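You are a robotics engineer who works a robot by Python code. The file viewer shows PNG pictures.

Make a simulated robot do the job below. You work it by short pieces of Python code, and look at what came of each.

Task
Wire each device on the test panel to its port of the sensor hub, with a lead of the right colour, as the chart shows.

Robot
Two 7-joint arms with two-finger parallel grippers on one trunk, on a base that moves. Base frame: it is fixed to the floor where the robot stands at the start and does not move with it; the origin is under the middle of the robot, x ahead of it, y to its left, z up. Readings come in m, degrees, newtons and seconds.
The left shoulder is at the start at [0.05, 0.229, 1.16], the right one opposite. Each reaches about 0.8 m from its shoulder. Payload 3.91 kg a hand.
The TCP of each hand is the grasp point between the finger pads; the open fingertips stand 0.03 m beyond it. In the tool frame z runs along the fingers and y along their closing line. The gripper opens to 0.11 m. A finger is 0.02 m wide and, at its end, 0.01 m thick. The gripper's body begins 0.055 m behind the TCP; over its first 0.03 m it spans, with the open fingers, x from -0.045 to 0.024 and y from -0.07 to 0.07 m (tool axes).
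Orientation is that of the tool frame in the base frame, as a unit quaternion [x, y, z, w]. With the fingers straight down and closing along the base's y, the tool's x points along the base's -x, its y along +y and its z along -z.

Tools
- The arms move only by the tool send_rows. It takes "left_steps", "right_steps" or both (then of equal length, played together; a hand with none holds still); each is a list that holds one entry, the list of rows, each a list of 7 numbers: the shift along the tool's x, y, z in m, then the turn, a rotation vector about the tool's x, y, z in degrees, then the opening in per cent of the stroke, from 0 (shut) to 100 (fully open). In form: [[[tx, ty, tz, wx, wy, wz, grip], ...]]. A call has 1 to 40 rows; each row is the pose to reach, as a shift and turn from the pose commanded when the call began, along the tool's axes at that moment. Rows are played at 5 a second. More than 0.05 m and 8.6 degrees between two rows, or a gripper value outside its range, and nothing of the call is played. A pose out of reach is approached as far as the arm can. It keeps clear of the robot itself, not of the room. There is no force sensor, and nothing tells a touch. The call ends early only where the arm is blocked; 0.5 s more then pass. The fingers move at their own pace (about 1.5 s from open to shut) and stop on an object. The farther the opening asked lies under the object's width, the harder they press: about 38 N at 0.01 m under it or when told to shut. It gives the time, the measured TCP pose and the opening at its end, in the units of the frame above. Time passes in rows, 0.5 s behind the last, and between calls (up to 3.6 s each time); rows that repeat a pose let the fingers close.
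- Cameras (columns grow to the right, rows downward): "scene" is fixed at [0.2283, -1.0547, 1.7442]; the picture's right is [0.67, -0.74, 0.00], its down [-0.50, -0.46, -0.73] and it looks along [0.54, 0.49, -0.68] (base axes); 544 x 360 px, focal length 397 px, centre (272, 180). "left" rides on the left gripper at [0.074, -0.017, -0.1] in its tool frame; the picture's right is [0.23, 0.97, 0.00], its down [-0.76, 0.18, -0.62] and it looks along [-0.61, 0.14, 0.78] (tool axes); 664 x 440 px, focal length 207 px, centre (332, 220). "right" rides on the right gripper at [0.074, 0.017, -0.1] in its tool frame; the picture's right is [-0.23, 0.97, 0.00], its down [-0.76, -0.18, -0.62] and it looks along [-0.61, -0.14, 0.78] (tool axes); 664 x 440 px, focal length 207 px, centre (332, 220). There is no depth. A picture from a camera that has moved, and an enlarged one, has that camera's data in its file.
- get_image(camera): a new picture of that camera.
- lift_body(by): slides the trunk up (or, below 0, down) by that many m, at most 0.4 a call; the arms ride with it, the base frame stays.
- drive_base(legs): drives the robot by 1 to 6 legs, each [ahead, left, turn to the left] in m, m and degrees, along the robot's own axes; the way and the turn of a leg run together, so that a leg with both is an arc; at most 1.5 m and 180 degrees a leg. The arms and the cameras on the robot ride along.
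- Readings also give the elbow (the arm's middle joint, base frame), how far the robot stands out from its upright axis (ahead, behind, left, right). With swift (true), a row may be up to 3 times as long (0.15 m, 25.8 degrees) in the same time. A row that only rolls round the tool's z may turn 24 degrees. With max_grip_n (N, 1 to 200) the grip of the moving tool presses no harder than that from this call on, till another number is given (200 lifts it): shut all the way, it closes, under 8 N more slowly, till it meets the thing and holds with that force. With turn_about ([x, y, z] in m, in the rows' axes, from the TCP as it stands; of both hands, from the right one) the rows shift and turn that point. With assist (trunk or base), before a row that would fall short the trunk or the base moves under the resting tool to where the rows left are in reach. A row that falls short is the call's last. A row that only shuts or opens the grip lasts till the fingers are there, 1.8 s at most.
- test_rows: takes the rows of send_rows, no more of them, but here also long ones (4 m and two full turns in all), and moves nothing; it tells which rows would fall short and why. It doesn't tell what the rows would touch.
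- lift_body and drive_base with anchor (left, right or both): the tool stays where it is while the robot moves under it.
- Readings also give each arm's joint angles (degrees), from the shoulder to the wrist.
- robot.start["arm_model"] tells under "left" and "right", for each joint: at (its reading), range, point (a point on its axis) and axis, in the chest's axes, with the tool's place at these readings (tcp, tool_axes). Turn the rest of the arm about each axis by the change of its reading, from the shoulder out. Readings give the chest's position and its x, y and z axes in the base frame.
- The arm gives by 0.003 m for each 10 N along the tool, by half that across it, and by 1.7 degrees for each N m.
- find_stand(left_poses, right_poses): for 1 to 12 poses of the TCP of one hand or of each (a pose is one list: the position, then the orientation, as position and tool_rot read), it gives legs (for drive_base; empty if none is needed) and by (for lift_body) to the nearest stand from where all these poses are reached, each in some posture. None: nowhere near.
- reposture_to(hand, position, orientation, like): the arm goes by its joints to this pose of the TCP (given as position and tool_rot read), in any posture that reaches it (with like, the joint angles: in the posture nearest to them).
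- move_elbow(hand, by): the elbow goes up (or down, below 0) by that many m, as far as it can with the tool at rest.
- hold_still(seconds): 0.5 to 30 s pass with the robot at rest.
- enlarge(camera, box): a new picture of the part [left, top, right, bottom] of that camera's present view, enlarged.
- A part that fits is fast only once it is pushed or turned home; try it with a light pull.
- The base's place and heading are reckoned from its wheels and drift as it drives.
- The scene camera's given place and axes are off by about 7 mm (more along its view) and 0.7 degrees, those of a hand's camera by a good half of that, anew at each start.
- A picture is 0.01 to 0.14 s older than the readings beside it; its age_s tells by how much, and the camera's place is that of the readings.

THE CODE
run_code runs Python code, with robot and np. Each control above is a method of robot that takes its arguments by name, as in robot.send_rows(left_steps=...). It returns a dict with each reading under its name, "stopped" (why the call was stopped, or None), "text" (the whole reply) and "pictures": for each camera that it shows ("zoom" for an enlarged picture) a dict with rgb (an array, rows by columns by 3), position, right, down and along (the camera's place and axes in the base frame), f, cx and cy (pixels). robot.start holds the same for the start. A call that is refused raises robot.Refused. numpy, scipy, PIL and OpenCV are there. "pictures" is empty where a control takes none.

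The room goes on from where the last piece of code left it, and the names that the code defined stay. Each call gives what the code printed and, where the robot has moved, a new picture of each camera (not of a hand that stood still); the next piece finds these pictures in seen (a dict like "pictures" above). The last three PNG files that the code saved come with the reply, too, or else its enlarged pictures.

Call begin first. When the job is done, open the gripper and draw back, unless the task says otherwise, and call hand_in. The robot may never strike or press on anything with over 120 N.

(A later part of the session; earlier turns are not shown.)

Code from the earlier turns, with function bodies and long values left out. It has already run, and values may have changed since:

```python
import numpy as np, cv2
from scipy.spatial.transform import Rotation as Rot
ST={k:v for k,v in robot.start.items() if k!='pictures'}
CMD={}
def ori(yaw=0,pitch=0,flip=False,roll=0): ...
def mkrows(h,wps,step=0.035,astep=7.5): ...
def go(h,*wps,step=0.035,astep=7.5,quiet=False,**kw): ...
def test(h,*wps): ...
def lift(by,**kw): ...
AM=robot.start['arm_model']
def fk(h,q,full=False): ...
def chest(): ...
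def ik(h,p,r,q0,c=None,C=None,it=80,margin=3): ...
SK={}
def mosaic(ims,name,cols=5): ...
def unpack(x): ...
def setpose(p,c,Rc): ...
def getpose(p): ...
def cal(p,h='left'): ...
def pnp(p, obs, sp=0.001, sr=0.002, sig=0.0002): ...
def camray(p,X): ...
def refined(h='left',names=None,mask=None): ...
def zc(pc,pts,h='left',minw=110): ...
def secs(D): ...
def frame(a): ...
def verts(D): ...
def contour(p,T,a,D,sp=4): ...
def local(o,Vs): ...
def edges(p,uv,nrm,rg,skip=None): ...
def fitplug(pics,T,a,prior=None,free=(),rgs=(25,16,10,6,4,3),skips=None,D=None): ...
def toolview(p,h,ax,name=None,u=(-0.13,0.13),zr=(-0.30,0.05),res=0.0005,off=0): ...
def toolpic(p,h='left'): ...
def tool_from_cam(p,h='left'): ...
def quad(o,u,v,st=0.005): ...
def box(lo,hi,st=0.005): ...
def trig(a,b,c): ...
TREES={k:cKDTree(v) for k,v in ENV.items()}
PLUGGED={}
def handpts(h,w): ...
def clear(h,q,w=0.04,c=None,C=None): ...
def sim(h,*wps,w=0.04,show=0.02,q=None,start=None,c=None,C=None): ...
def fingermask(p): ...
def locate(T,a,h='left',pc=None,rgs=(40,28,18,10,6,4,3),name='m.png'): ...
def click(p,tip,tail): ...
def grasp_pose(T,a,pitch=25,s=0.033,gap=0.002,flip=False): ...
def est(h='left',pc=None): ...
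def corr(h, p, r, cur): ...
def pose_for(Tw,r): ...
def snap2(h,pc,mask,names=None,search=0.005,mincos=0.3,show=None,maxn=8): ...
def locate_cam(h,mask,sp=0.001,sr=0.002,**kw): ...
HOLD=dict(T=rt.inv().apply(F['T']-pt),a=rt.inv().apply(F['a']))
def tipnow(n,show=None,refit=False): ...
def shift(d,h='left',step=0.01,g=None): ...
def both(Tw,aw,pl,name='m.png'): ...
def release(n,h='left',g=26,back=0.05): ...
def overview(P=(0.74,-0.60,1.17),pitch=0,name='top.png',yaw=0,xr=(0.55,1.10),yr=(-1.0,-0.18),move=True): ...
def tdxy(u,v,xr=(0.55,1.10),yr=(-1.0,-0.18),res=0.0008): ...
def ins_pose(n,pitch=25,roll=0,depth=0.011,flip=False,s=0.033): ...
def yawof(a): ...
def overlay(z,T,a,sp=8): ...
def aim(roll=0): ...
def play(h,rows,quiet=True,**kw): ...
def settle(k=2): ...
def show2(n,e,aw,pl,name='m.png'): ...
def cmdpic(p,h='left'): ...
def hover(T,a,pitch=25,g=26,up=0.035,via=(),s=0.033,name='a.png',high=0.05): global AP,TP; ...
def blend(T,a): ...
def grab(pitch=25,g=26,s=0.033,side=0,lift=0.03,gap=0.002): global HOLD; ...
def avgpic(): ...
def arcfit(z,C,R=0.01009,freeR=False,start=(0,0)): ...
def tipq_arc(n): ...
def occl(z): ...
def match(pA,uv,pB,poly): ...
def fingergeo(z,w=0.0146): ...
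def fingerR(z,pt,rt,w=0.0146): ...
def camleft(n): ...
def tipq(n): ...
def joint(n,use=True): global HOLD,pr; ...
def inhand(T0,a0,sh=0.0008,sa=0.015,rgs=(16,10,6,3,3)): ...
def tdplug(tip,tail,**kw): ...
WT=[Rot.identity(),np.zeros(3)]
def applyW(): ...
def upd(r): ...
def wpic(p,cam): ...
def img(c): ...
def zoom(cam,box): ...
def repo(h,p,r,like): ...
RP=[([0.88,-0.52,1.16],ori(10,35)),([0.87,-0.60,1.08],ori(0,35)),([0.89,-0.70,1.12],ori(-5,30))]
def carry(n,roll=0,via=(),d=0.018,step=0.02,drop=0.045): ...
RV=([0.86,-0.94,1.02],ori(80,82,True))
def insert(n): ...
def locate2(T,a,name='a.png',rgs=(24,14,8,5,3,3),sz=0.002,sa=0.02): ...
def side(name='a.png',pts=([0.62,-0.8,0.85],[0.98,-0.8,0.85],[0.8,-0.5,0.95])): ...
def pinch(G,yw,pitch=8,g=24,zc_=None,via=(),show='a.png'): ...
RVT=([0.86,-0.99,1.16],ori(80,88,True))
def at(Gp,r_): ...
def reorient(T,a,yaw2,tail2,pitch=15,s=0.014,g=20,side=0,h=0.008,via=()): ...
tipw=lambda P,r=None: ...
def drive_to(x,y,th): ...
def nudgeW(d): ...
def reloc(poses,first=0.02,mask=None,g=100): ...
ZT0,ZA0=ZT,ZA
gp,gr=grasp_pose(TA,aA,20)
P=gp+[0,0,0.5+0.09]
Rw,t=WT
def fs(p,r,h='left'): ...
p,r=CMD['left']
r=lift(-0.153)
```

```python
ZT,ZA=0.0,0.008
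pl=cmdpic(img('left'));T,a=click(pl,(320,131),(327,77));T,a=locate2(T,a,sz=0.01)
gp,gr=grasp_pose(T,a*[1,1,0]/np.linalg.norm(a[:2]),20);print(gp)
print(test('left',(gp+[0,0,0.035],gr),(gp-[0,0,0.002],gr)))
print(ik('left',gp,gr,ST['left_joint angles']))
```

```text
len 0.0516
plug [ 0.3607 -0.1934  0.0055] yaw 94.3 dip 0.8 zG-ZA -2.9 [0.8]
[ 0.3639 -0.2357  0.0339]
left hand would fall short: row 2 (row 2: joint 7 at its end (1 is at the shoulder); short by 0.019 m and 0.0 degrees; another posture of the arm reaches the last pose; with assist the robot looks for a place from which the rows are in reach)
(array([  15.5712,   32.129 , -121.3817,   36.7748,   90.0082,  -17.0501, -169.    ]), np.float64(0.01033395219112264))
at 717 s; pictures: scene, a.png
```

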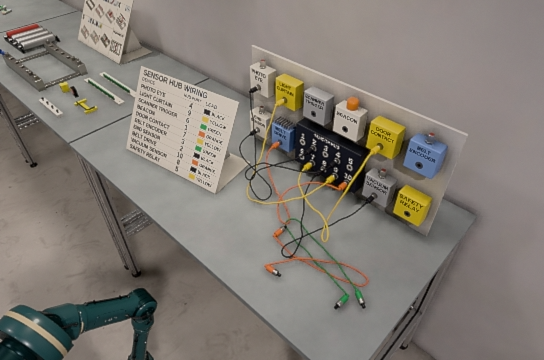

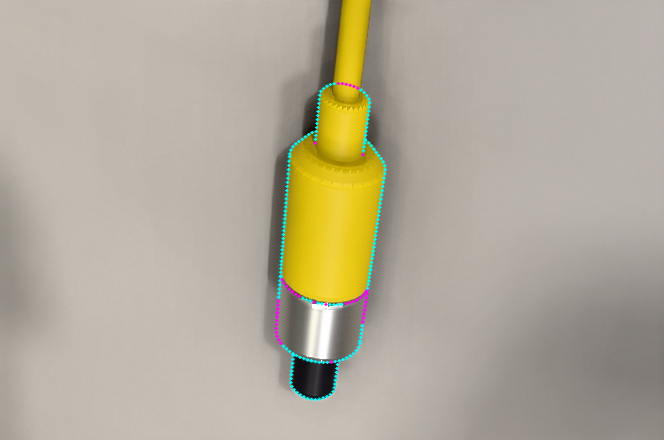

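```python
ZT,ZA=-0.003,0.005
a=a*[1,1,0]/np.linalg.norm(a[:2]);gp,gr=grasp_pose(T,a,20)
c,C=chest();q0=ST['left_joint angles']
for dth in (0,10,20):
  for d in ([0.02,0],[0.02,0.04],[0.02,-0.04],[0.04,-0.06],[0.04,-0.1]):
    C2=Rot.from_euler('z',dth,degrees=True).as_matrix()@C;c2=c+[d[0],d[1],0]
    q,e=ik('left',gp,gr,q0,c2,C2,margin=1);print(dth,d,q.round(0),round(e,4),'radial',np.linalg.norm((gp-c2)[:2]).round(3),np.linalg.norm((gp+gr.apply([0.083,-0.017,-0.12])-c2)[:2]).round(3))
```

```text
0 [0.02, 0] [  14.   30. -118.   35.   90.  -18. -171.] 0.0046 radial 0.405 0.421
0 [0.02, 0.04] [  17.   29. -118.   35.   90.  -22. -171.] 0.0058 radial 0.398 0.425
0 [0.02, -0.04] [  10.   31. -119.   34.   90.  -14. -171.] 0.0049 radial 0.416 0.42
0 [0.04, -0.06] [   9.   29. -126.   34.   95.  -11. -169.] 0.0002 radial 0.405 0.402
0 [0.04, -0.1] [   3.   30. -120.   31.   92.   -8. -171.] 0.0024 radial 0.422 0.407
10 [0.02, 0] [  22.   26. -129.   35.   90.  -22. -171.] 0.0086 radial 0.405 0.421
10 [0.02, 0.04] [  25.   24. -127.   34.   90.  -26. -171.] 0.0113 radial 0.398 0.425
10 [0.02, -0.04] [  20.   28. -130.   35.   90.  -18. -171.] 0.0074 radial 0.416 0.42
10 [0.04, -0.06] [  17.   28. -129.   35.   90.  -17. -171.] 0.0011 radial 0.405 0.402
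10 [0.04, -0.1] [  13.   29. -130.   34.   90.  -13. -171.] 0.0022 radial 0.422 0.407
20 [0.02, 0] [  29.   20. -138.   34.   90.  -25. -171.] 0.0161 radial 0.405 0.421
20 [0.02, 0.04] [  31.   17. -136.   33.   90.  -28. -171.] 0.0202 radial 0.398 0.425
20 [0.02, -0.04] [  27.   23. -139.   35.   90.  -21. -171.] 0.0135 radial 0.416 0.42
20 [0.04, -0.06] [  25.   23. -139.   35.   90.  -20. -171.] 0.0063 radial 0.405 0.402
20 [0.04, -0.1] [  22.   25. -140.   35.   90.  -16. -171.] 0.0059 radial 0.422 0.407
at 717 s; pictures: none, as the robot has not moved
```

```python
drive_to(-0.03,-0.335,-70.4)
P=[0.375,-0.232,0.15];q,e=ik('left',P,gr,[26,51,-123,76,-134,27,48]);print(q,e)
repo('left',P,gr,q)
T,a=locate2(T,a,sz=0.01,rgs=(40,24,12,5,3,3))
a=a*[1,1,0]/np.linalg.norm(a[:2]);gp,gr=grasp_pose(T,a,20);print(gp)
print(test('left',(gp+[0,0,0.035],gr),(gp-[0,0,0.001],gr)))
print(ik('left',gp,gr,ST['left_joint angles']))
```

```text
base [-0.0311, -0.3426, -68.6] None
world [-0.0315 -0.3339  0.    ]
[  28.7033   56.9148 -123.0244   81.7642 -132.6566   27.8532   48.19  ] 9.900386639651222e-05
None [ 0.3748 -0.2325  0.1503] [27.4, 57.2, -121.1, 81.3, -131.6, 28.2, 46.3] 722.4
plug [ 0.362  -0.1942  0.0052] yaw 94.3 dip 0.4 zG-ZA -0.0 [0.88]
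[ 0.3652 -0.2365  0.0309]
every row is in reach
(array([  12.8438,   29.4568, -117.3568,   31.9225,  -81.4396,   18.6865,   -0.4112]), np.float64(0.00010492388995583319))
at 722 s; pictures: scene, right, left, a.png
```

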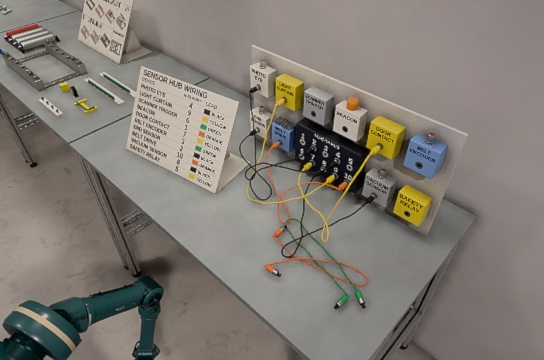

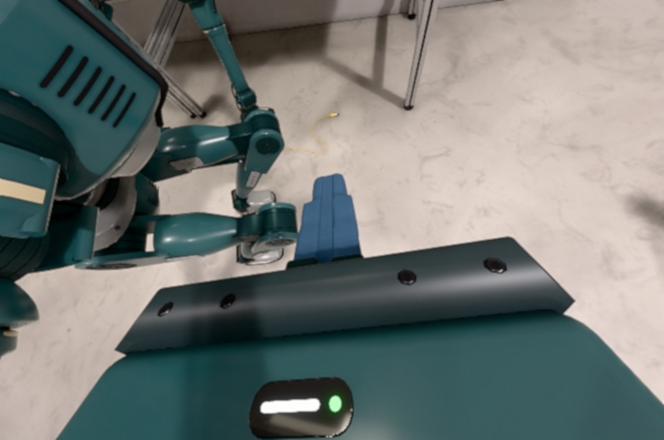

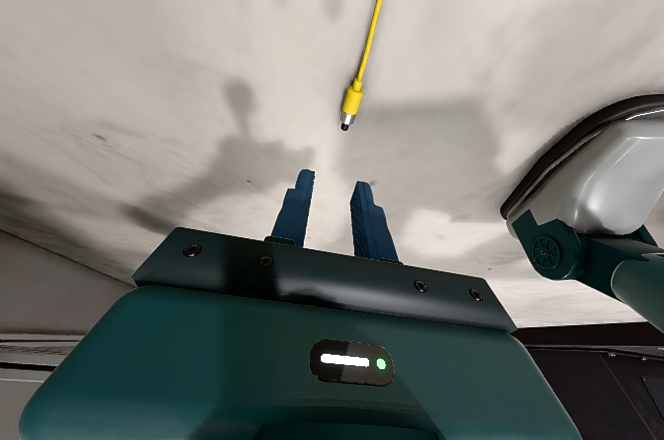

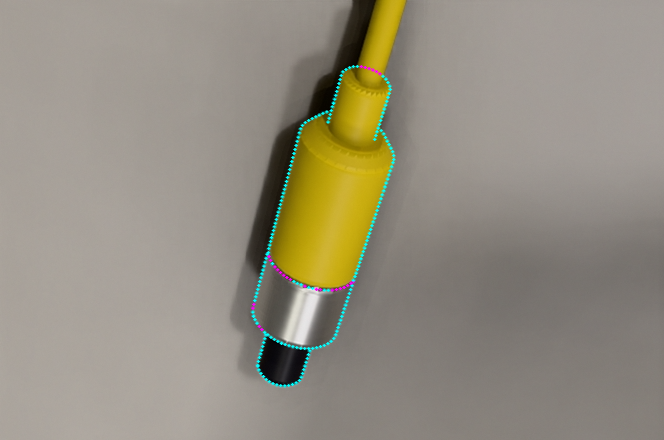

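```python
go('left',(gp+[0,0,0.035],gr,28),step=0.02);settle()
TP,AP=locate2(T,a,sz=0.01)
grab(pitch=20,g=28,lift=0.06)
```

```text
left at [ 0.3662 -0.2368  0.0656] err mm [ 1.0407 -0.3366 -0.3098] ang 0.16 w 0.031 q [19.3, 39.4, -120.8, 52.7, -109.3, 19.6, 28.6] t 723.9
plug [ 0.3611 -0.1939  0.0059] yaw 94.3 dip 0.4 zG-ZA 0.7 [0.73]
dz 0.3 meas-cmd mm [-0.4  1.6 -0.3]
width 0.0146
inhand [-30.38   0.57  38.52] shift along/up mm -0.71 0.10 pitch 19.9 [0.45]
at 728 s; pictures: scene, left, a.png, b.png
```

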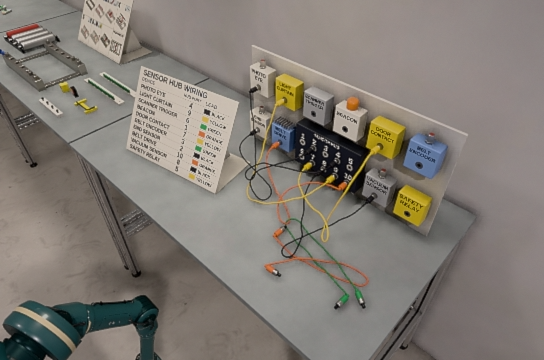

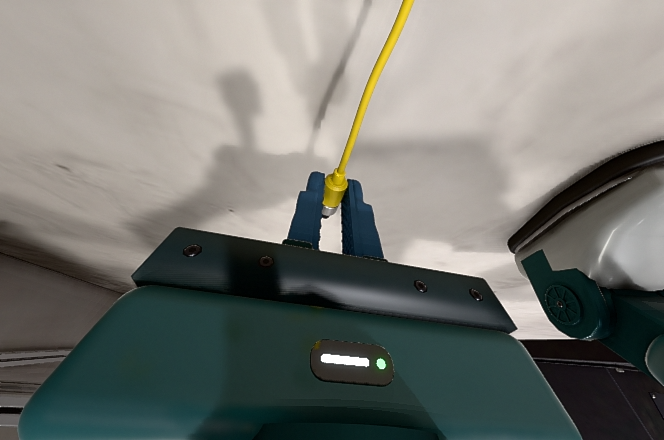

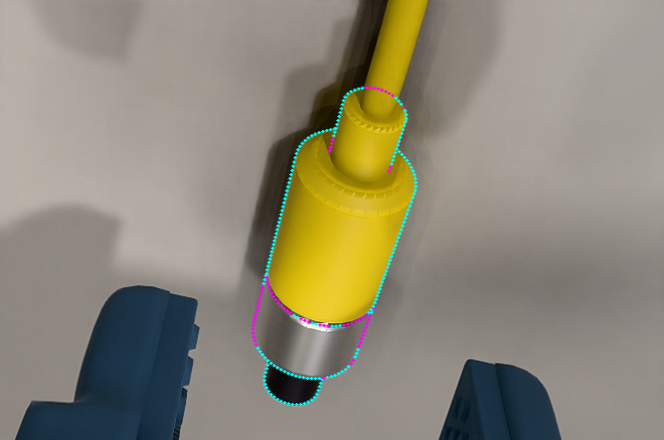

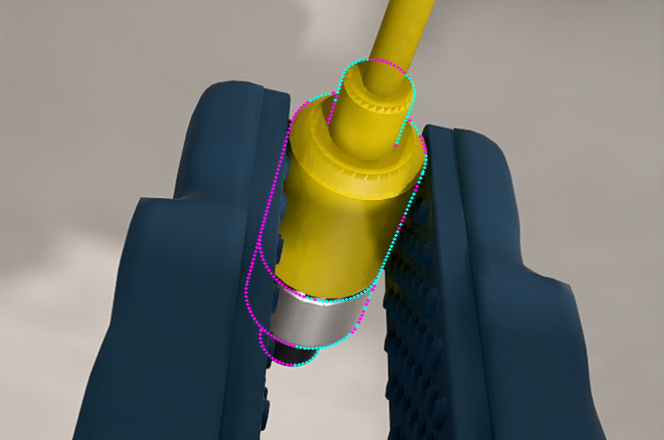

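```python
ZT,ZA=ZT0,ZA0
p,r=CMD['left'];go('left',(p+[0,0,0.04],r),quiet=True)
lift(0.25);lift(0.247);print(ST['left_position'],ST['left_elbow'])
p,r=CMD['left'];go('left',(p+[0.01,-0.02,0.10],r));print(ST['left_elbow'])
drive_to(-0.15,-0.40,-70.4)
p,r=CMD['left']
w=[(p+[0.06,-0.08,0.15],ori(60,15)),(p+[0.10,-0.25,0.30],ori(0,25)),(p+[0.05,-0.42,0.42],ori(-50,30))]
sim('left',*w,w=0.016);print(test('left',*w))
w=[(p+[0.06,-0.08,0.15],ori(130,10)),(p+[0.10,-0.25,0.30],ori(220,10)),(p+[0.05,-0.42,0.42],ori(-70,30))]
sim('left',*w,w=0.016);print(test('left',*w))
```

```text
chest [-0.03   -0.3329  1.0331] None
chest [-0.0303 -0.3336  1.2804] None
[ 0.365  -0.2348  0.6284] [ 0.454 -0.29   1.095]
left at [ 0.3774 -0.2537  0.7271] err mm [ 2.4  1.1 -1.3] ang 0.00 w 0.0148 q [34.4, 71.0, -118.2, 101.7, -134.0, 39.7, 44.2] t 737.3
[ 0.491 -0.263  1.178]
base [-0.1522, -0.4146, -68.4] None
world [-0.1547 -0.4022  0.    ]
sim err 0.0001 margin 12 q [  86.   67.  -79.  120. -116.   88. -108.] {}
every row is in reach
sim err 0.1083 margin 1 q [ 136.   67. -146.   98.  -56.   47.  171.] {}
left hand would fall short: row 10 (row 10: joint 2, 7 at its end (1 is at the shoulder); short by 0.01 m and 3.0 degrees; another posture of the arm reaches the last pose; with assist the robot looks for a place from which the rows are in reach)
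at 743 s; pictures: scene, right, left
```

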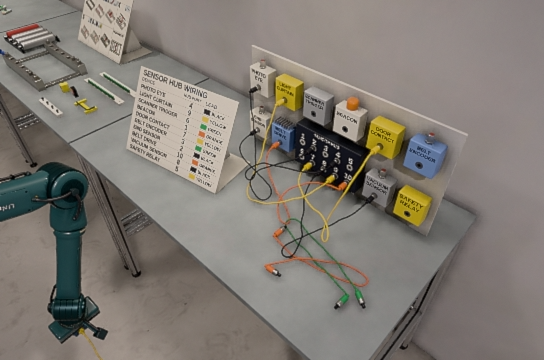

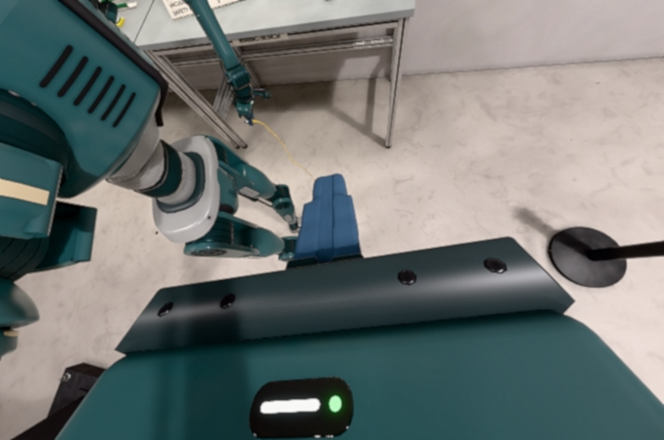

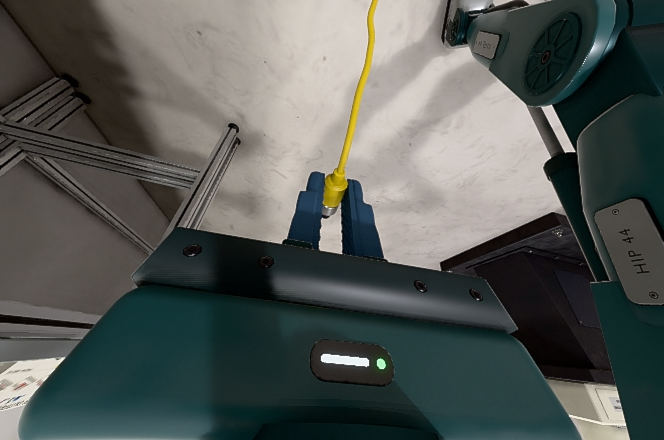

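```python
w=[(p+[0.06,-0.08,0.15],ori(60,15)),(p+[0.10,-0.25,0.30],ori(0,25)),(p+[0.05,-0.45,0.42],ori(-50,40))]
go('left',*w,step=0.02,astep=6)
P,r=CMD['left'];q=np.array(ST['left_joint angles']);q2=q+[0,0,0,0,180,-2*q[5],180];print(q2)
repo('left',P,r,q2);upd(robot.hold_still(seconds=2))
F=inhand(HOLD['T'],HOLD['a']);print(ST['left_width'])
```

```text
left at [ 0.3027 -0.7706  1.1473] err mm [-2.6 -0.2  0.3] ang 0.14 w 0.0147 q [85.7, 63.8, -82.2, 120.2, -128.5, 84.6, -103.4] t 753.5
[ 85.7  63.8 -82.2 120.2  51.5 -84.6  76.6]
Traceback (most recent call last):
  File "code133", line 5, in <module>
    repo('left',P,r,q2);upd(robot.hold_still(seconds=2))
    ~~~~^^^^^^^^^^^^^^^
  File "code71", line 20, in repo
    rr=upd(robot.reposture_to(hand=h,position=[float(x) for x in p],orientation=[float(x) for x in r.as_quat()],like=[float(x) for x in like]))
           ~~~~~~~~~~~~~~~~~~^^^^^^^^^^^^^^^^^^^^^^^^^^^^^^^^^^^^^^^^^^^^^^^^^^^^^^^^^^^^^^^^^^^^^^^^^^^^^^^^^^^^^^^^^^^^^^^^^^^^^^^^^^^^^^^^^
Refused: it found no way there; nothing moved
at 754 s; pictures: scene, left
```

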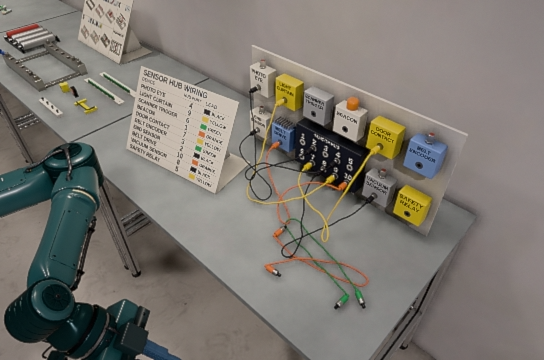

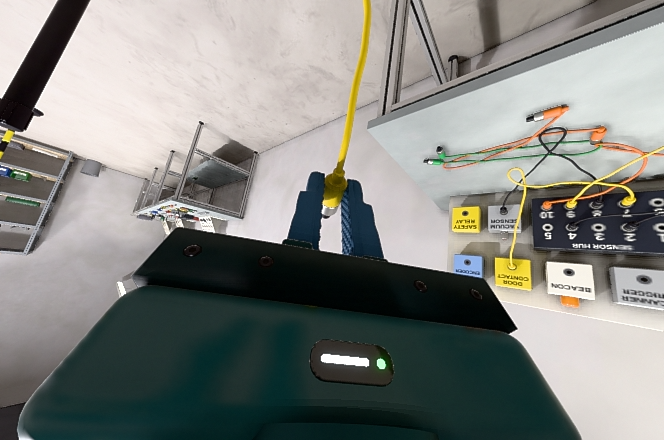

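```python
import inspect
names=[k for k,v in list(globals().items()) if callable(v) and getattr(v,'__module__',None) in ('__main__',None,'builtins') or (inspect.isfunction(v) and v.__globals__ is globals())]
print(HOLD)
print(PLUGGED)
print(SK)
from PIL import Image
for c in ['scene','left','right']:
    r=robot.get_image(camera=c)
    Image.fromarray(r['pictures'][c]['rgb']).save(c+'_now.png')
print(r['text'])
```

```text
ray (p, u, v)
proj (p, X)
onz (p, u, v, z)
onplane (p, u, v, P0, n)
tri (rays)
topdown (pics, z, xr, yr, res=0.001, name=None, grid=0.1)
zoom (cam, box)
upd (r)
meas (h)
sync (*hs)
ori (yaw=0, pitch=0, flip=False, roll=0)
mkrows (h, wps, step=0.035, astep=7.5)
rel (h, rows)
play (h, rows, quiet=True, **kw)
test (h, *wps)
drive (*legs, **kw)
lift (by, **kw)
img (c)
fk (h, q, full=False)
chest ()
ik (h, p, r, q0, c=None, C=None, it=80, margin=3)
_play (h, rows, quiet=True, **kw)
iks (h, p, r, c=None, C=None, n=30)
repo (h, p, r, like)
rectx (pics, x, yr, zr, res=0.001, name=None)
patch (p, C, ex, ey, half, res)
ringfit (p, C, search=0.012, Rr=(0.0085, 0.0125), res=0.0002)
zoomat (cam, base, pts, minw=110)
mosaic (ims, name, cols=5)
visible (base, X, cam='left', mask=None)
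snap (h='left', names=None, search=0.012, show=None)
record (h='left', **kw)
unpack (x)
resid (x, sp=0.0004, sr=0.001)
setpose (p, c, Rc)
getpose (p)
cal (p, h='left')
pnp (p, obs, sp=0.001, sr=0.002, sig=0.0002)
camray (p, X)
refined (h='left', names=None, mask=None)
zc (pc, pts, h='left', minw=110)
secs (D)
frame (a)
verts (D)
contour (p, T, a, D, sp=4)
local (o, Vs)
edges (p, uv, nrm, rg, skip=None)
fitplug (pics, T, a, prior=None, free=(), rgs=(25, 16, 10, 6, 4, 3), skips=None, D=None)
pri (T, a)
toolview (p, h, ax, name=None, u=(-0.13, 0.13), zr=(-0.3, 0.05), res=0.0005, off=0)
toolpic (p, h='left')
tool_from_cam (p, h='left')
quad (o, u, v, st=0.005)
box (lo, hi, st=0.005)
trig (a, b, c)
handpts (h, w)
clear (h, q, w=0.04, c=None, C=None)
sim (h, *wps, w=0.04, show=0.02, q=None, start=None, c=None, C=None)
fingermask (p)
locate (T, a, h='left', pc=None, rgs=(40, 28, 18, 10, 6, 4, 3), name='m.png')
click (p, tip, tail)
grasp_pose (T, a, pitch=25, s=0.033, gap=0.002, flip=False)
est (h='left', pc=None)
corr (h, p, r, cur)
pose_for (Tw, r)
snap2 (h, pc, mask, names=None, search=0.005, mincos=0.3, show=None, maxn=8)
locate_cam (h, mask, sp=0.001, sr=0.002, **kw)
tipnow (n, show=None, refit=False)
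shift (d, h='left', step=0.01, g=None)
both (Tw, aw, pl, name='m.png')
release (n, h='left', g=26, back=0.05)
overview (P=(0.74, -0.6, 1.17), pitch=0, name='top.png', yaw=0, xr=(0.55, 1.1), yr=(-1.0, -0.18), move=True)
tdxy (u, v, xr=(0.55, 1.1), yr=(-1.0, -0.18), res=0.0008)
ins_pose (n, pitch=25, roll=0, depth=0.011, flip=False, s=0.033)
yawof (a)
overlay (z, T, a, sp=8)
hover (T, a, pitch=25, g=26, up=0.035, via=(), s=0.033, name='a.png', high=0.05)
inhand (T0, a0, sh=0.0008, sa=0.015, rgs=(16, 10, 6, 3, 3))
grab (pitch=25, g=26, s=0.033, side=0, lift=0.03, gap=0.002)
aim (roll=0)
carry (n, roll=0, via=(), d=0.018, step=0.02, drop=0.045)
joint (n, use=True)
tipq (n)
settle (k=2)
show2 (n, e, aw, pl, name='m.png')
insert (n)
cmdpic (p, h='left')
locate2 (T, a, name='a.png', rgs=(24, 14, 8, 5, 3, 3), sz=0.002, sa=0.02)
blend (T, a)
avgpic ()
occl (z)
arcfit (z, C, R=0.01009, freeR=False, start=(0, 0))
tipq_pnp (n)
tipq_arc (n)
match (pA, uv, pB, poly)
fingergeo (z, w=0.0146)
fingerR (z, pt, rt, w=0.0146)
camleft (n)
tdplug (tip, tail, **kw)
applyW ()
wpic (p, cam)
reloc (poses, first=0.02, mask=None, g=100)
side (name='a.png', pts=([0.62, -0.8, 0.85], [0.98, -0.8, 0.85], [0.8, -0.5, 0.95]))
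pinch (G, yw, pitch=8, g=24, zc_=None, via=(), show='a.png')
at (Gp, r_)
reorient (T, a, yaw2, tail2, pitch=15, s=0.014, g=20, side=0, h=0.008, via=())
tipw (P, r=None)
drive_to (x, y, th)
nudgeW (d)
fs (p, r, h='left')
{'T': array([-0.0304,  0.0006,  0.0385]), 'a': array([-0.9403, -0.0023,  0.3402])}
{'8': True, 'vac': True, 'end': True, 'drive': True, '10': True, '7': True, 'door': True, '9': True, 'light': True, '2': True, '4': True, 'photo': True}
{'1': array([ 1.0364, -0.4402,  0.983 ]), '6': array([ 1.0364, -0.4401,  0.923 ]), '2': array([ 1.0365, -0.4852,  0.9829]), '7': array([ 1.0365, -0.4851,  0.9229]), '3': array([ 1.0365, -0.5302,  0.9828]), '8': array([ 1.0365, -0.5301,  0.9228]), '4': array([ 1.0365, -0.5752,  0.9827]), '9': array([ 1.0365, -0.5751,  0.9227]), '5': array([ 1.0366, -0.6202,  0.9827]), '10': array([ 1.0366, -0.6201,  0.9227]), 'photo': array([ 1.0362, -0.2506,  1.1034]), 'light': array([ 1.0363, -0.3626,  1.1032]), 'scan': array([ 1.0364, -0.4746,  1.103 ]), 'beacon': array([ 1.0366, -0.5866,  1.1027]), 'door': array([ 1.0367, -0.6986,  1.1025]), 'enc': array([ 1.0368, -0.8103,  1.1024]), 'end': array([ 1.0362, -0.2401,  0.9332]), 'drive': array([ 1.0363, -0.3452,  0.9332]), 'vac': array([ 1.0367, -0.7152,  0.9325]), 'safety': array([ 1.0368, -0.8202,  0.9324])}
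taken
at 757 s; pictures: scene_now.png, left_now.png, right_now.png
```

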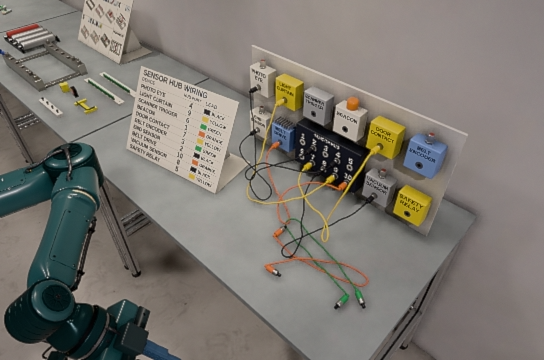

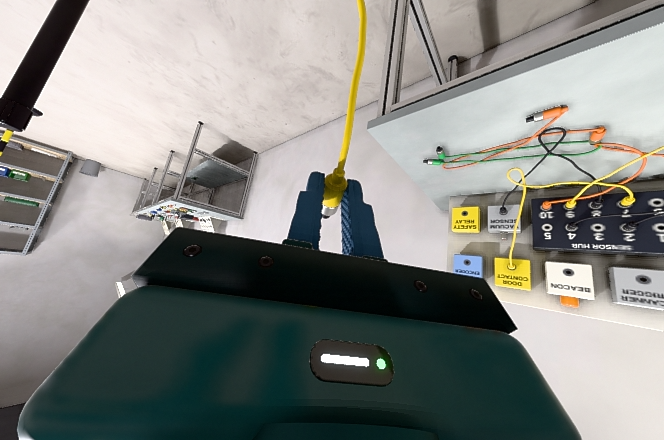

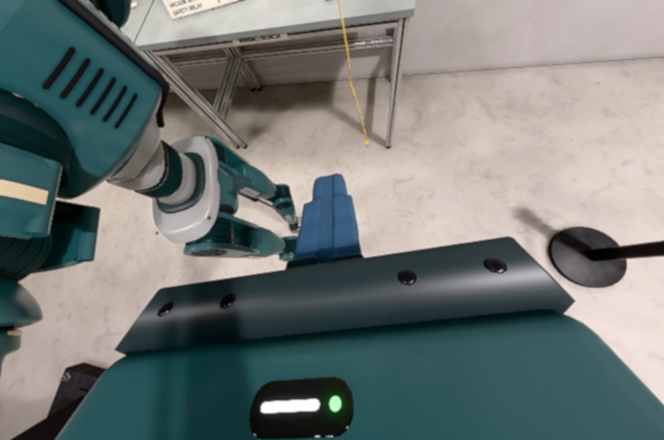

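```python
print('RV',RV[0],RV[1].as_quat(),'RVT',RVT[0],RVT[1].as_quat())
print('RP',[(p[0],p[1].as_euler('xyz',degrees=True)) for p in RP])
```

```text
RV [0.86, -0.94, 1.02] [ 0.5781  0.4851  0.5026 -0.4217] RVT [0.86, -0.99, 1.16] [ 0.551   0.4624  0.5321 -0.4465]
RP [([0.88, -0.52, 1.16], array([-180.,   35., -170.])), ([0.87, -0.6, 1.08], array([180.,  35., 180.])), ([0.89, -0.7, 1.12], array([180.,  30., 175.]))]
at 757 s; pictures: none, as the robot has not moved
```

```python
print(AM['left']['range']);print(np.round(AM['left']['axis'],2));print(AM['left']['at']);print(np.round(AM['left']['point'],3),AM['left']['tcp'])
print(ST['left_joint angles'],ST['right_joint angles'],ST['chest position'],ST['robot x, y, heading'],WT[0].as_rotvec(),WT[1])
print(ST['left_position'],ST['right_position'],ST['left_elbow'],ST['right_elbow'])
q=np.array(ST['left_joint angles']);c,C=chest()
for q6 in (84,60,40,20,0):
    qq=q.copy();qq[5]=q6;P,T,pts,axs=fk('left',qq,True);print(q6,(c+C@P).round(3),(C@T[:,2]).round(2))
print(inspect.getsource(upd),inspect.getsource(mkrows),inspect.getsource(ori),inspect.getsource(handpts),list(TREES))
```

```text
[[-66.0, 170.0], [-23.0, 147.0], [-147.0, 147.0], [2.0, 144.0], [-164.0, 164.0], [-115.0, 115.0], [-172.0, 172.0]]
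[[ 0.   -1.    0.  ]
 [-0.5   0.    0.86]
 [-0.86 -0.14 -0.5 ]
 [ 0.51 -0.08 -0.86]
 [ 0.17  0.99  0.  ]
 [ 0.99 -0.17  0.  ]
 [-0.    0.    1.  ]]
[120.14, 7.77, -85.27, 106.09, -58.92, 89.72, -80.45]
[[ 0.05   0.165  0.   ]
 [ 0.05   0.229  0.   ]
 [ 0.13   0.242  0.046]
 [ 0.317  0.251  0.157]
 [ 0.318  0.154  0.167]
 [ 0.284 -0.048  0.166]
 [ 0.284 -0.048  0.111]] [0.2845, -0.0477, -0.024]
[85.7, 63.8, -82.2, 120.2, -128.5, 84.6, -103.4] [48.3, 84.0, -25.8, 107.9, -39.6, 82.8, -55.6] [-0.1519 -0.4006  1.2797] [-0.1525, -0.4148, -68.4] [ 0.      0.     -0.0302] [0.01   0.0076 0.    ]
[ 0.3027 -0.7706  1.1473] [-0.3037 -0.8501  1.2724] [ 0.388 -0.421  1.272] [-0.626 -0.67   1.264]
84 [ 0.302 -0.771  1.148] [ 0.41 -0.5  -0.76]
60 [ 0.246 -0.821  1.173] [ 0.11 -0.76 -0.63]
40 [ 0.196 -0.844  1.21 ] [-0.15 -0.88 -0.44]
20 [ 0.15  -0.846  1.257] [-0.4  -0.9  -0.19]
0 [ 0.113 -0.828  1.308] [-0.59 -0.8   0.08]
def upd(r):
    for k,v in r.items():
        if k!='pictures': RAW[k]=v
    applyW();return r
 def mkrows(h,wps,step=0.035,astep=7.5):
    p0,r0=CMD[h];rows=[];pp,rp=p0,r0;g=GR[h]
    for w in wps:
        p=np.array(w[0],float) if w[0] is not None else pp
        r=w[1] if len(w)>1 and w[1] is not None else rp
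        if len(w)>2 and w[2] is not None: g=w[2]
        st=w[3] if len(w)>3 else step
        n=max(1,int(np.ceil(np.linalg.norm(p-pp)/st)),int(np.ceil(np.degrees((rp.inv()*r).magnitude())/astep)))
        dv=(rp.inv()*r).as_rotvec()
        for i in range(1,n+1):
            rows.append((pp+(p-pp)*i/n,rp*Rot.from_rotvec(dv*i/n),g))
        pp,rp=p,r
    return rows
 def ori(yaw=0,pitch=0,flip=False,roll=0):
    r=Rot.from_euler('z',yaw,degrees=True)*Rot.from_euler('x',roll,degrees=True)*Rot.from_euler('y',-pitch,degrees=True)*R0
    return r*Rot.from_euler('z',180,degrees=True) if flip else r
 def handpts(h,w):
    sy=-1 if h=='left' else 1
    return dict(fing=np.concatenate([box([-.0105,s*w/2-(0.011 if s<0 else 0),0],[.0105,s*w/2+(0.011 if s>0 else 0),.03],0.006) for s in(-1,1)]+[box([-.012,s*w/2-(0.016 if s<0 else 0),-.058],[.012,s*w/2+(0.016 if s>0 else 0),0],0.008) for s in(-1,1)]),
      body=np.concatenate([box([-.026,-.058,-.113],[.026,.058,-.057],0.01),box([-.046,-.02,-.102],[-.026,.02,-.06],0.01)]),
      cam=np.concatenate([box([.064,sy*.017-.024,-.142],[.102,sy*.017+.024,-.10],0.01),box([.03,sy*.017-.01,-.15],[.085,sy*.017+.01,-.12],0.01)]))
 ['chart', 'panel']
at 757 s; pictures: none, as the robot has not moved
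```

```python
c,C=chest()
def fkw(q,h='left'):
    c,C=chest();P,T=fk(h,q);return c+C@P,Rot.from_matrix(C@T)
base4=[85.7,63.8,-82.2,105]
QS=[np.array(ST['left_joint angles'])]+[np.array(base4+w,float) for w in ([-110,85,0],[-100,85,150],[-100,25,160],[-15,0,75],[70,-25,-10],[70,-75,-10],[65,-75,70])]
for a,b in zip(QS[:-1],QS[1:]):
    for t in (0.33,0.67,1):
        P,r=fkw(a+(b-a)*t);print(P.round(3),'z',r.apply([0,0,1]).round(2),'tail',r.apply(-HOLD['a']).round(2))
    print()
```

```text
[ 0.319 -0.767  1.136] z [ 0.37 -0.41 -0.83] tail [-0.96  0.23 -0.14]
[ 0.333 -0.763  1.125] z [ 0.32 -0.33 -0.89] tail [-0.91 -0.37  0.19]
[ 0.344 -0.76   1.116] z [ 0.25 -0.26 -0.93] tail [-0.45 -0.77  0.46]

[ 0.335 -0.756  1.113] z [ 0.2  -0.25 -0.95] tail [ 0.35 -0.71  0.61]
[ 0.324 -0.752  1.11 ] z [ 0.14 -0.23 -0.96] tail [ 0.86 -0.08  0.5 ]
[ 0.314 -0.749  1.108] z [ 0.09 -0.21 -0.97] tail [0.71 0.65 0.28]

[ 0.29  -0.805  1.129] z [-0.04 -0.5  -0.86] tail [ 0.72  0.69 -0.04]
[ 0.265 -0.852  1.171] z [-0.17 -0.75 -0.64] tail [ 0.7   0.61 -0.37]
[ 0.245 -0.88   1.227] z [-0.27 -0.9  -0.35] tail [ 0.62  0.44 -0.65]

[ 0.214 -0.876  1.255] z [-0.44 -0.88 -0.2 ] tail [ 0.63  0.24 -0.74]
[ 0.21  -0.878  1.289] z [-0.46 -0.89 -0.02] tail [ 0.58  0.11 -0.81]
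[ 0.229 -0.886  1.307] z [-0.36 -0.93  0.07] tail [ 0.53  0.09 -0.84]

[ 0.254 -0.894  1.3  ] z [-0.23 -0.97  0.04] tail [ 0.51  0.2  -0.84]
[ 0.268 -0.896  1.269] z [-0.15 -0.98 -0.12] tail [ 0.53  0.36 -0.77]
[ 0.258 -0.884  1.23 ] z [-0.21 -0.92 -0.33] tail [ 0.59  0.47 -0.65]

[ 0.281 -0.865  1.185] z [-0.08 -0.82 -0.57] tail [ 0.59  0.67 -0.45]
[ 0.307 -0.832  1.148] z [ 0.05 -0.64 -0.76] tail [ 0.55  0.81 -0.2 ]
[ 0.331 -0.789  1.124] z [ 0.18 -0.42 -0.89] tail [0.48 0.88 0.06]

[ 0.335 -0.791  1.126] z [ 0.2  -0.43 -0.88] tail [ 0.08  0.99 -0.08]
[ 0.34  -0.792  1.128] z [ 0.23 -0.44 -0.87] tail [-0.35  0.92 -0.16]
[ 0.345 -0.794  1.13 ] z [ 0.25 -0.44 -0.86] tail [-0.7   0.69 -0.17]
at 757 s; pictures: none, as the robot has not moved
```

```python
for q in QS[1:]:
    P,r=fkw(q)
    try: repo('left',P,r,q)
    except robot.Refused as e:
        print('refused',q,e);break
print(ST['left_width'])
```

```text
None [ 0.3443 -0.7608  1.1149] [84.6, 63.9, -80.8, 105.2, -110.3, 85.4, -0.2] 759.8
None [ 0.3134 -0.749   1.1071] [82.9, 63.5, -78.8, 105.0, -101.1, 86.1, 149.9] 763.5
None [ 0.2443 -0.8811  1.226 ] [82.3, 63.6, -78.9, 105.1, -101.8, 25.5, 160.5] 765.5
None [ 0.2284 -0.8869  1.3104] [85.3, 63.9, -82.0, 105.4, -28.5, -0.3, 88.3] 768.3
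None [ 0.2564 -0.8843  1.2372] [87.0, 63.8, -82.6, 105.1, 71.0, -25.6, -10.5] 771.6
None [ 0.3314 -0.7883  1.1226] [82.7, 63.8, -78.6, 105.1, 69.3, -76.0, -10.6] 773.7
None [ 0.3448 -0.7937  1.129 ] [83.7, 63.9, -79.3, 105.2, 64.6, -76.2, 69.4] 776.2
0.0147
at 776 s; pictures: scene, left
```

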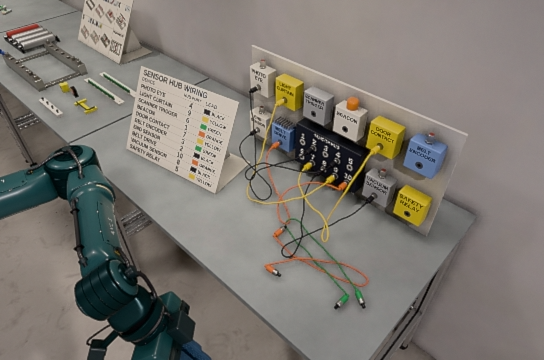

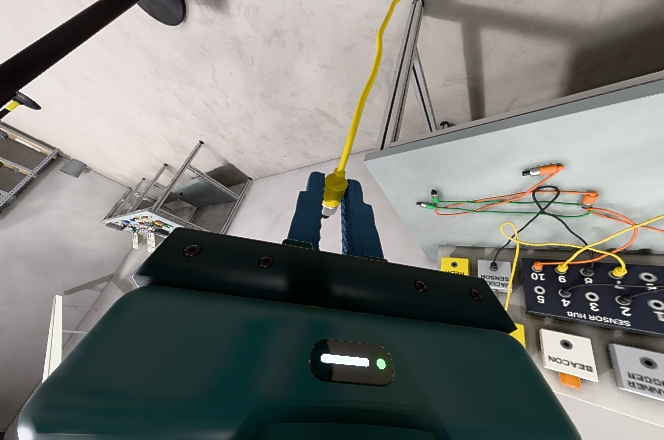

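```python
b=np.array([-0.155,-0.402]);Rb=Rot.from_euler('z',-70,degrees=True)
P=np.r_[b,0]+Rb.apply([0.30,0.263,1.58]);print(P)
w=[((0.33,-0.75,1.35),ori(-50,40)),(P,ori(-55,55))]
sim('left',*w);print(test('left',*w))
go('left',*w,step=0.025)
drive_to(0.08,-0.70,-15)
```

```text
[ 0.1947 -0.594   1.58  ]
sim err 0.0001 margin 1 q [ 166.   48.  -89.  100.  100. -114.   61.] {}
every row is in reach
left at [ 0.1951 -0.5932  1.5823] err mm [0.3548 0.7565 2.3   ] ang 0.36 w 0.0147 q [162.8, 48.0, -85.1, 100.4, 98.6, -115.8, 61.5] t 785.2
base [0.1015, -0.7082, -13.9] None
world [ 0.09   -0.7033  0.    ]
at 797 s; pictures: scene, right, left
```

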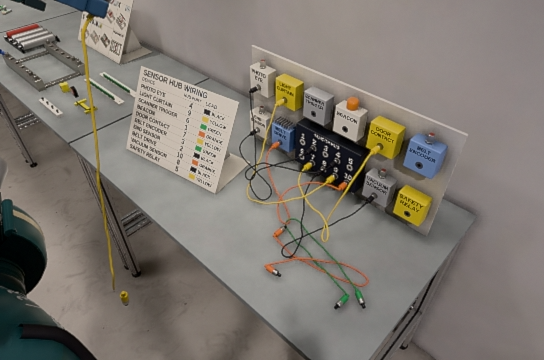

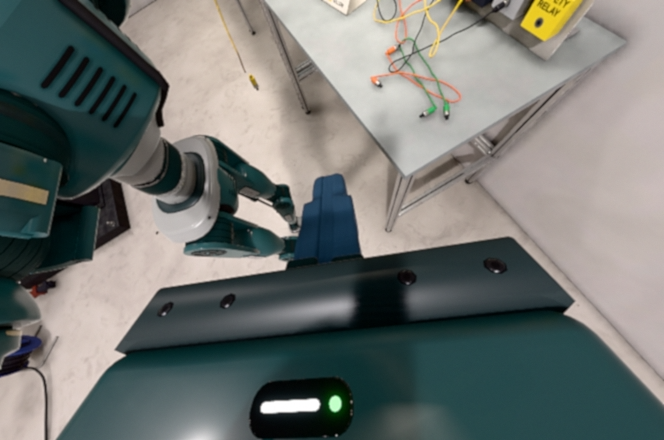

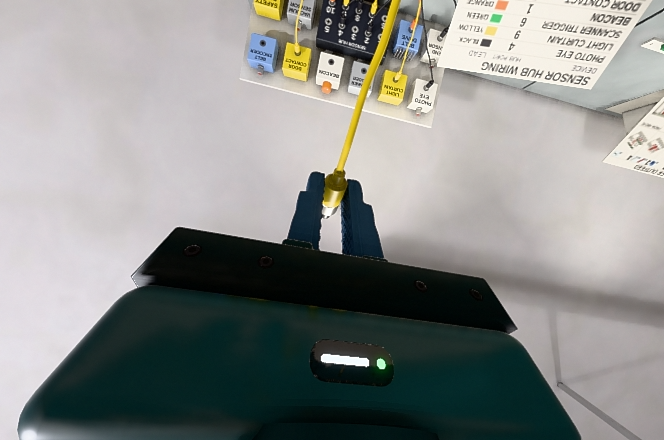

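```python
drive_to(0.365,-0.70,-15)
upd(robot.hold_still(seconds=3))
print(ST['left_position'],ST['right_position'],ST['robot x, y, heading'])
z=zoom('scene',[180,130,420,330]);Image.fromarray(z['rgb']).save('a.png')
```

```text
base [0.373, -0.6977, -12.7] None
world [ 0.3617 -0.701   0.    ]
[ 0.7201 -0.5226  1.5813] [ 0.6511 -1.0799  1.2737] [0.3763, -0.6974, -12.8]
at 807 s; pictures: scene, right, left, a.png
```

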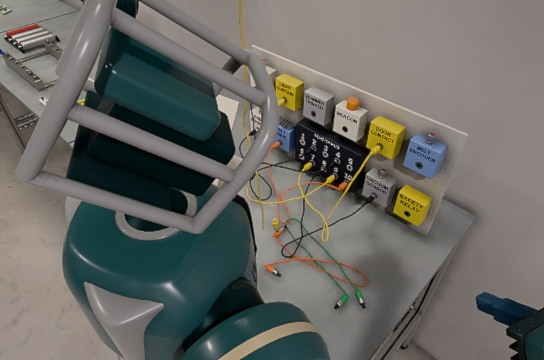

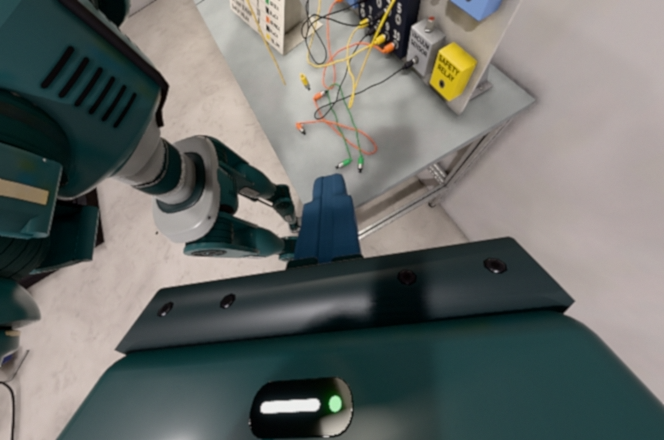

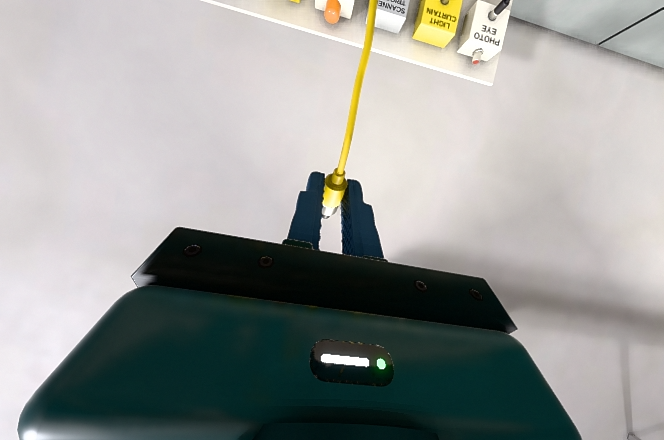

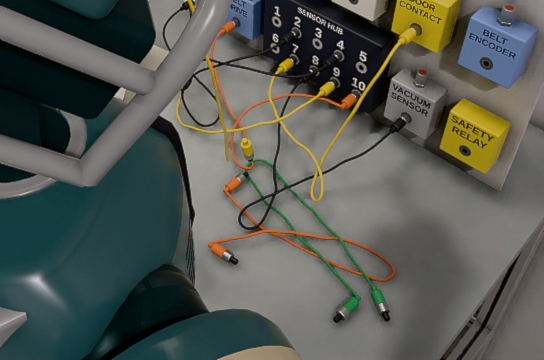

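```python
ims=[]
for k in range(4):
    ims.append(zoom('right',[240,30,360,110])['rgb'][::2,::2]);ims.append(cv2.resize(zoom('scene',[225,190,315,250])['rgb'],ims[0].shape[1::-1]))
    upd(robot.hold_still(seconds=0.7))
mosaic(ims,'a.png',4)
```

```text
at 814 s; pictures: scene, a.png
```

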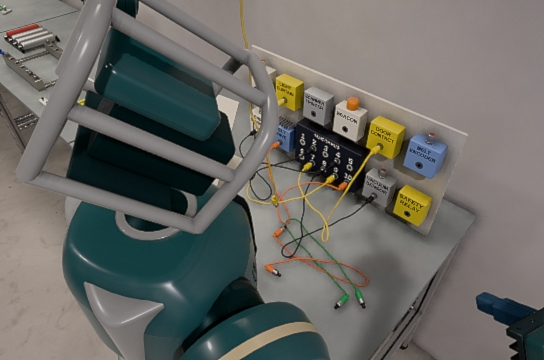

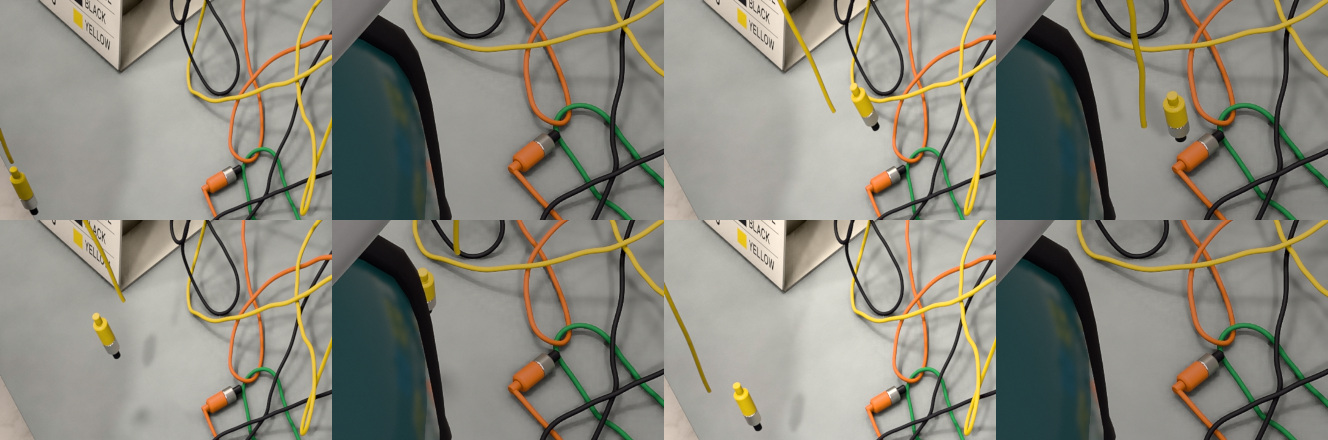

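```python
print(CMD['left'][0])
go('left',((0.77,-0.47,1.56),ori(0,50)),step=0.006)
go('right',((0.78,-1.02,1.14),ori(85,72,True)))
upd(robot.hold_still(seconds=15))
ims=[]
for k in range(4):
    ims.append(side(pts=([0.62,-0.5,0.85],[0.95,-0.5,0.85],[0.8,-0.5,1.0]))['rgb'][::2,::2])
    upd(robot.hold_still(seconds=0.5))
mosaic(ims,'a.png',4)
```

```text
[ 0.7199 -0.523   1.5812]
left at [ 0.7705 -0.4699  1.5603] err mm [0.5 0.1 0.3] ang 0.42 w 0.0147 q [159.0, 55.8, -88.2, 98.0, 95.2, -114.0, 50.5] t 821.1
right at [ 0.7785 -1.0211  1.1423] err mm [-1.5 -1.1  2.3] ang 0.33 w 0.0 q [47.5, 47.9, -36.6, 80.9, -49.7, 87.3, -76.0] t 823.5
at 843 s; pictures: scene, right, left, a.png
```

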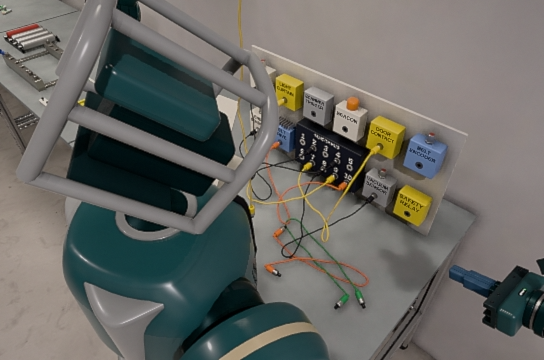

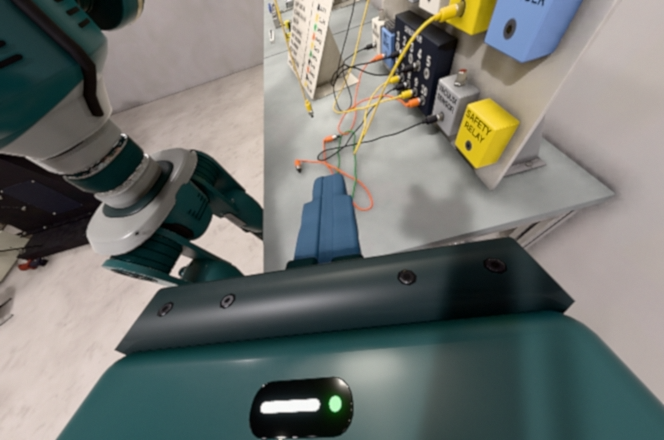

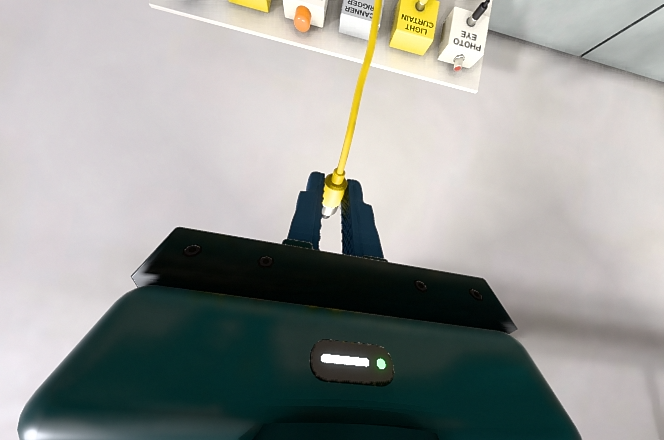

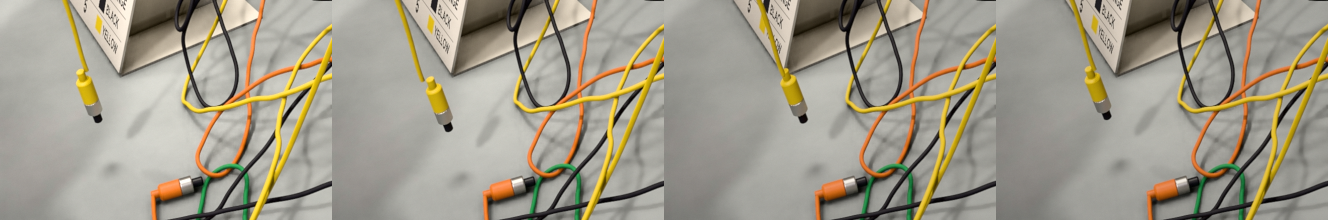

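```python
w=[((0.795,-0.42,1.52),ori(0,48),None,0.006),((0.795,-0.42,1.492),ori(0,48),None,0.004),((0.775,-0.455,1.478),ori(0,47),None,0.008),((0.74,-0.53,1.44),ori(0,45),None,0.01),((0.71,-0.60,1.405),ori(0,43),None,0.01)]
sim('left',*w);print(test('left',*w))
go('left',*w)
z=side(pts=([0.62,-0.5,0.85],[0.95,-0.5,0.85],[0.8,-0.5,1.0]))
```

```text
sim err 0.0001 margin 1 q [ 153.   47.  -90.  127.  109. -103.   91.] {}
Traceback (most recent call last):
  File "code145", line 2, in <module>
    sim('left',*w);print(test('left',*w))
                         ~~~~^^^^^^^^^^^
  File "code5", line 55, in test
    r=robot.test_rows(**{h+'_steps':[rel(h,rows)]});return r['text']
Refused: the rows must be a list of 1 to 40 entries
at 843 s; pictures: none, as the robot has not moved
```

```python
print(test('left',*[x[:2] for x in w]))
go('left',*w)
z=side(pts=([0.62,-0.5,0.85],[0.95,-0.5,0.85],[0.8,-0.5,1.0]))
```

```text
every row is in reach
left at [ 0.7086 -0.6007  1.4049] err mm [-1.4 -0.7 -0.1] ang 0.32 w 0.0147 q [152.8, 47.8, -89.4, 128.3, 109.2, -103.2, 91.6] t 853.4
at 854 s; pictures: scene, left, a.png
```

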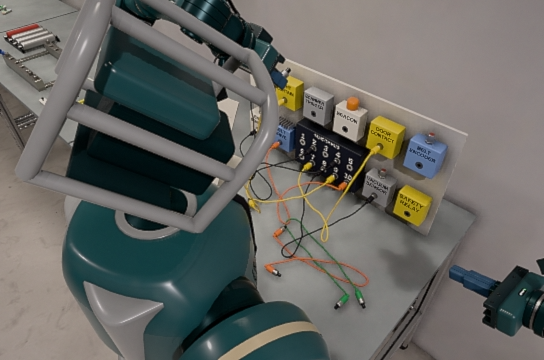

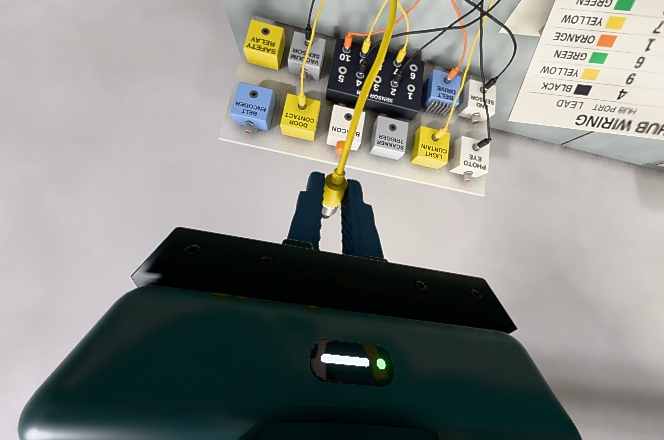

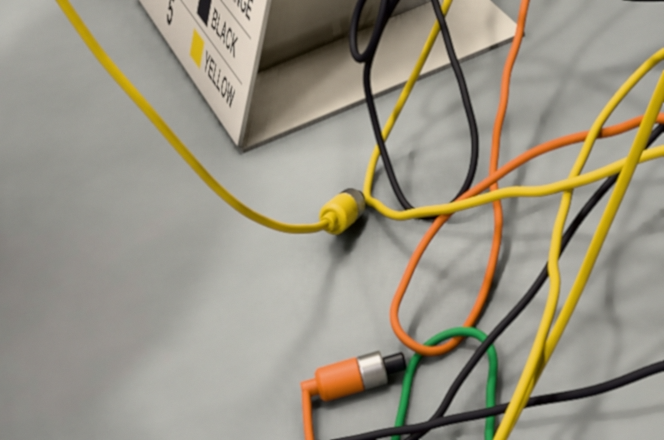

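```python
w=[((0.70,-0.675,1.405),ori(0,43),None,0.008)]
sim('left',*w);print(test('left',*[x[:2] for x in w]))
go('left',*w)
z=side(pts=([0.62,-0.5,0.85],[0.95,-0.5,0.85],[0.8,-0.5,1.0]))
```

```text
sim err 0.0001 margin 12 q [ 152.   32.  -90.  121.  110. -100.  100.] {}
left hand would fall short: row 1 (row 1: the arm would meet the robot's body; short by 0.004 m and 0.0 degrees; the last pose is in reach with the trunk moved by -0.05 m; with assist the robot looks for a place from which the rows are in reach)
left at [ 0.7003 -0.6718  1.4043] err mm [ 0.3  3.2 -0.7] ang 0.23 w 0.0147 q [152.1, 33.0, -90.2, 121.6, 109.6, -99.8, 99.3] t 857.1
at 857 s; pictures: scene, left, a.png
```

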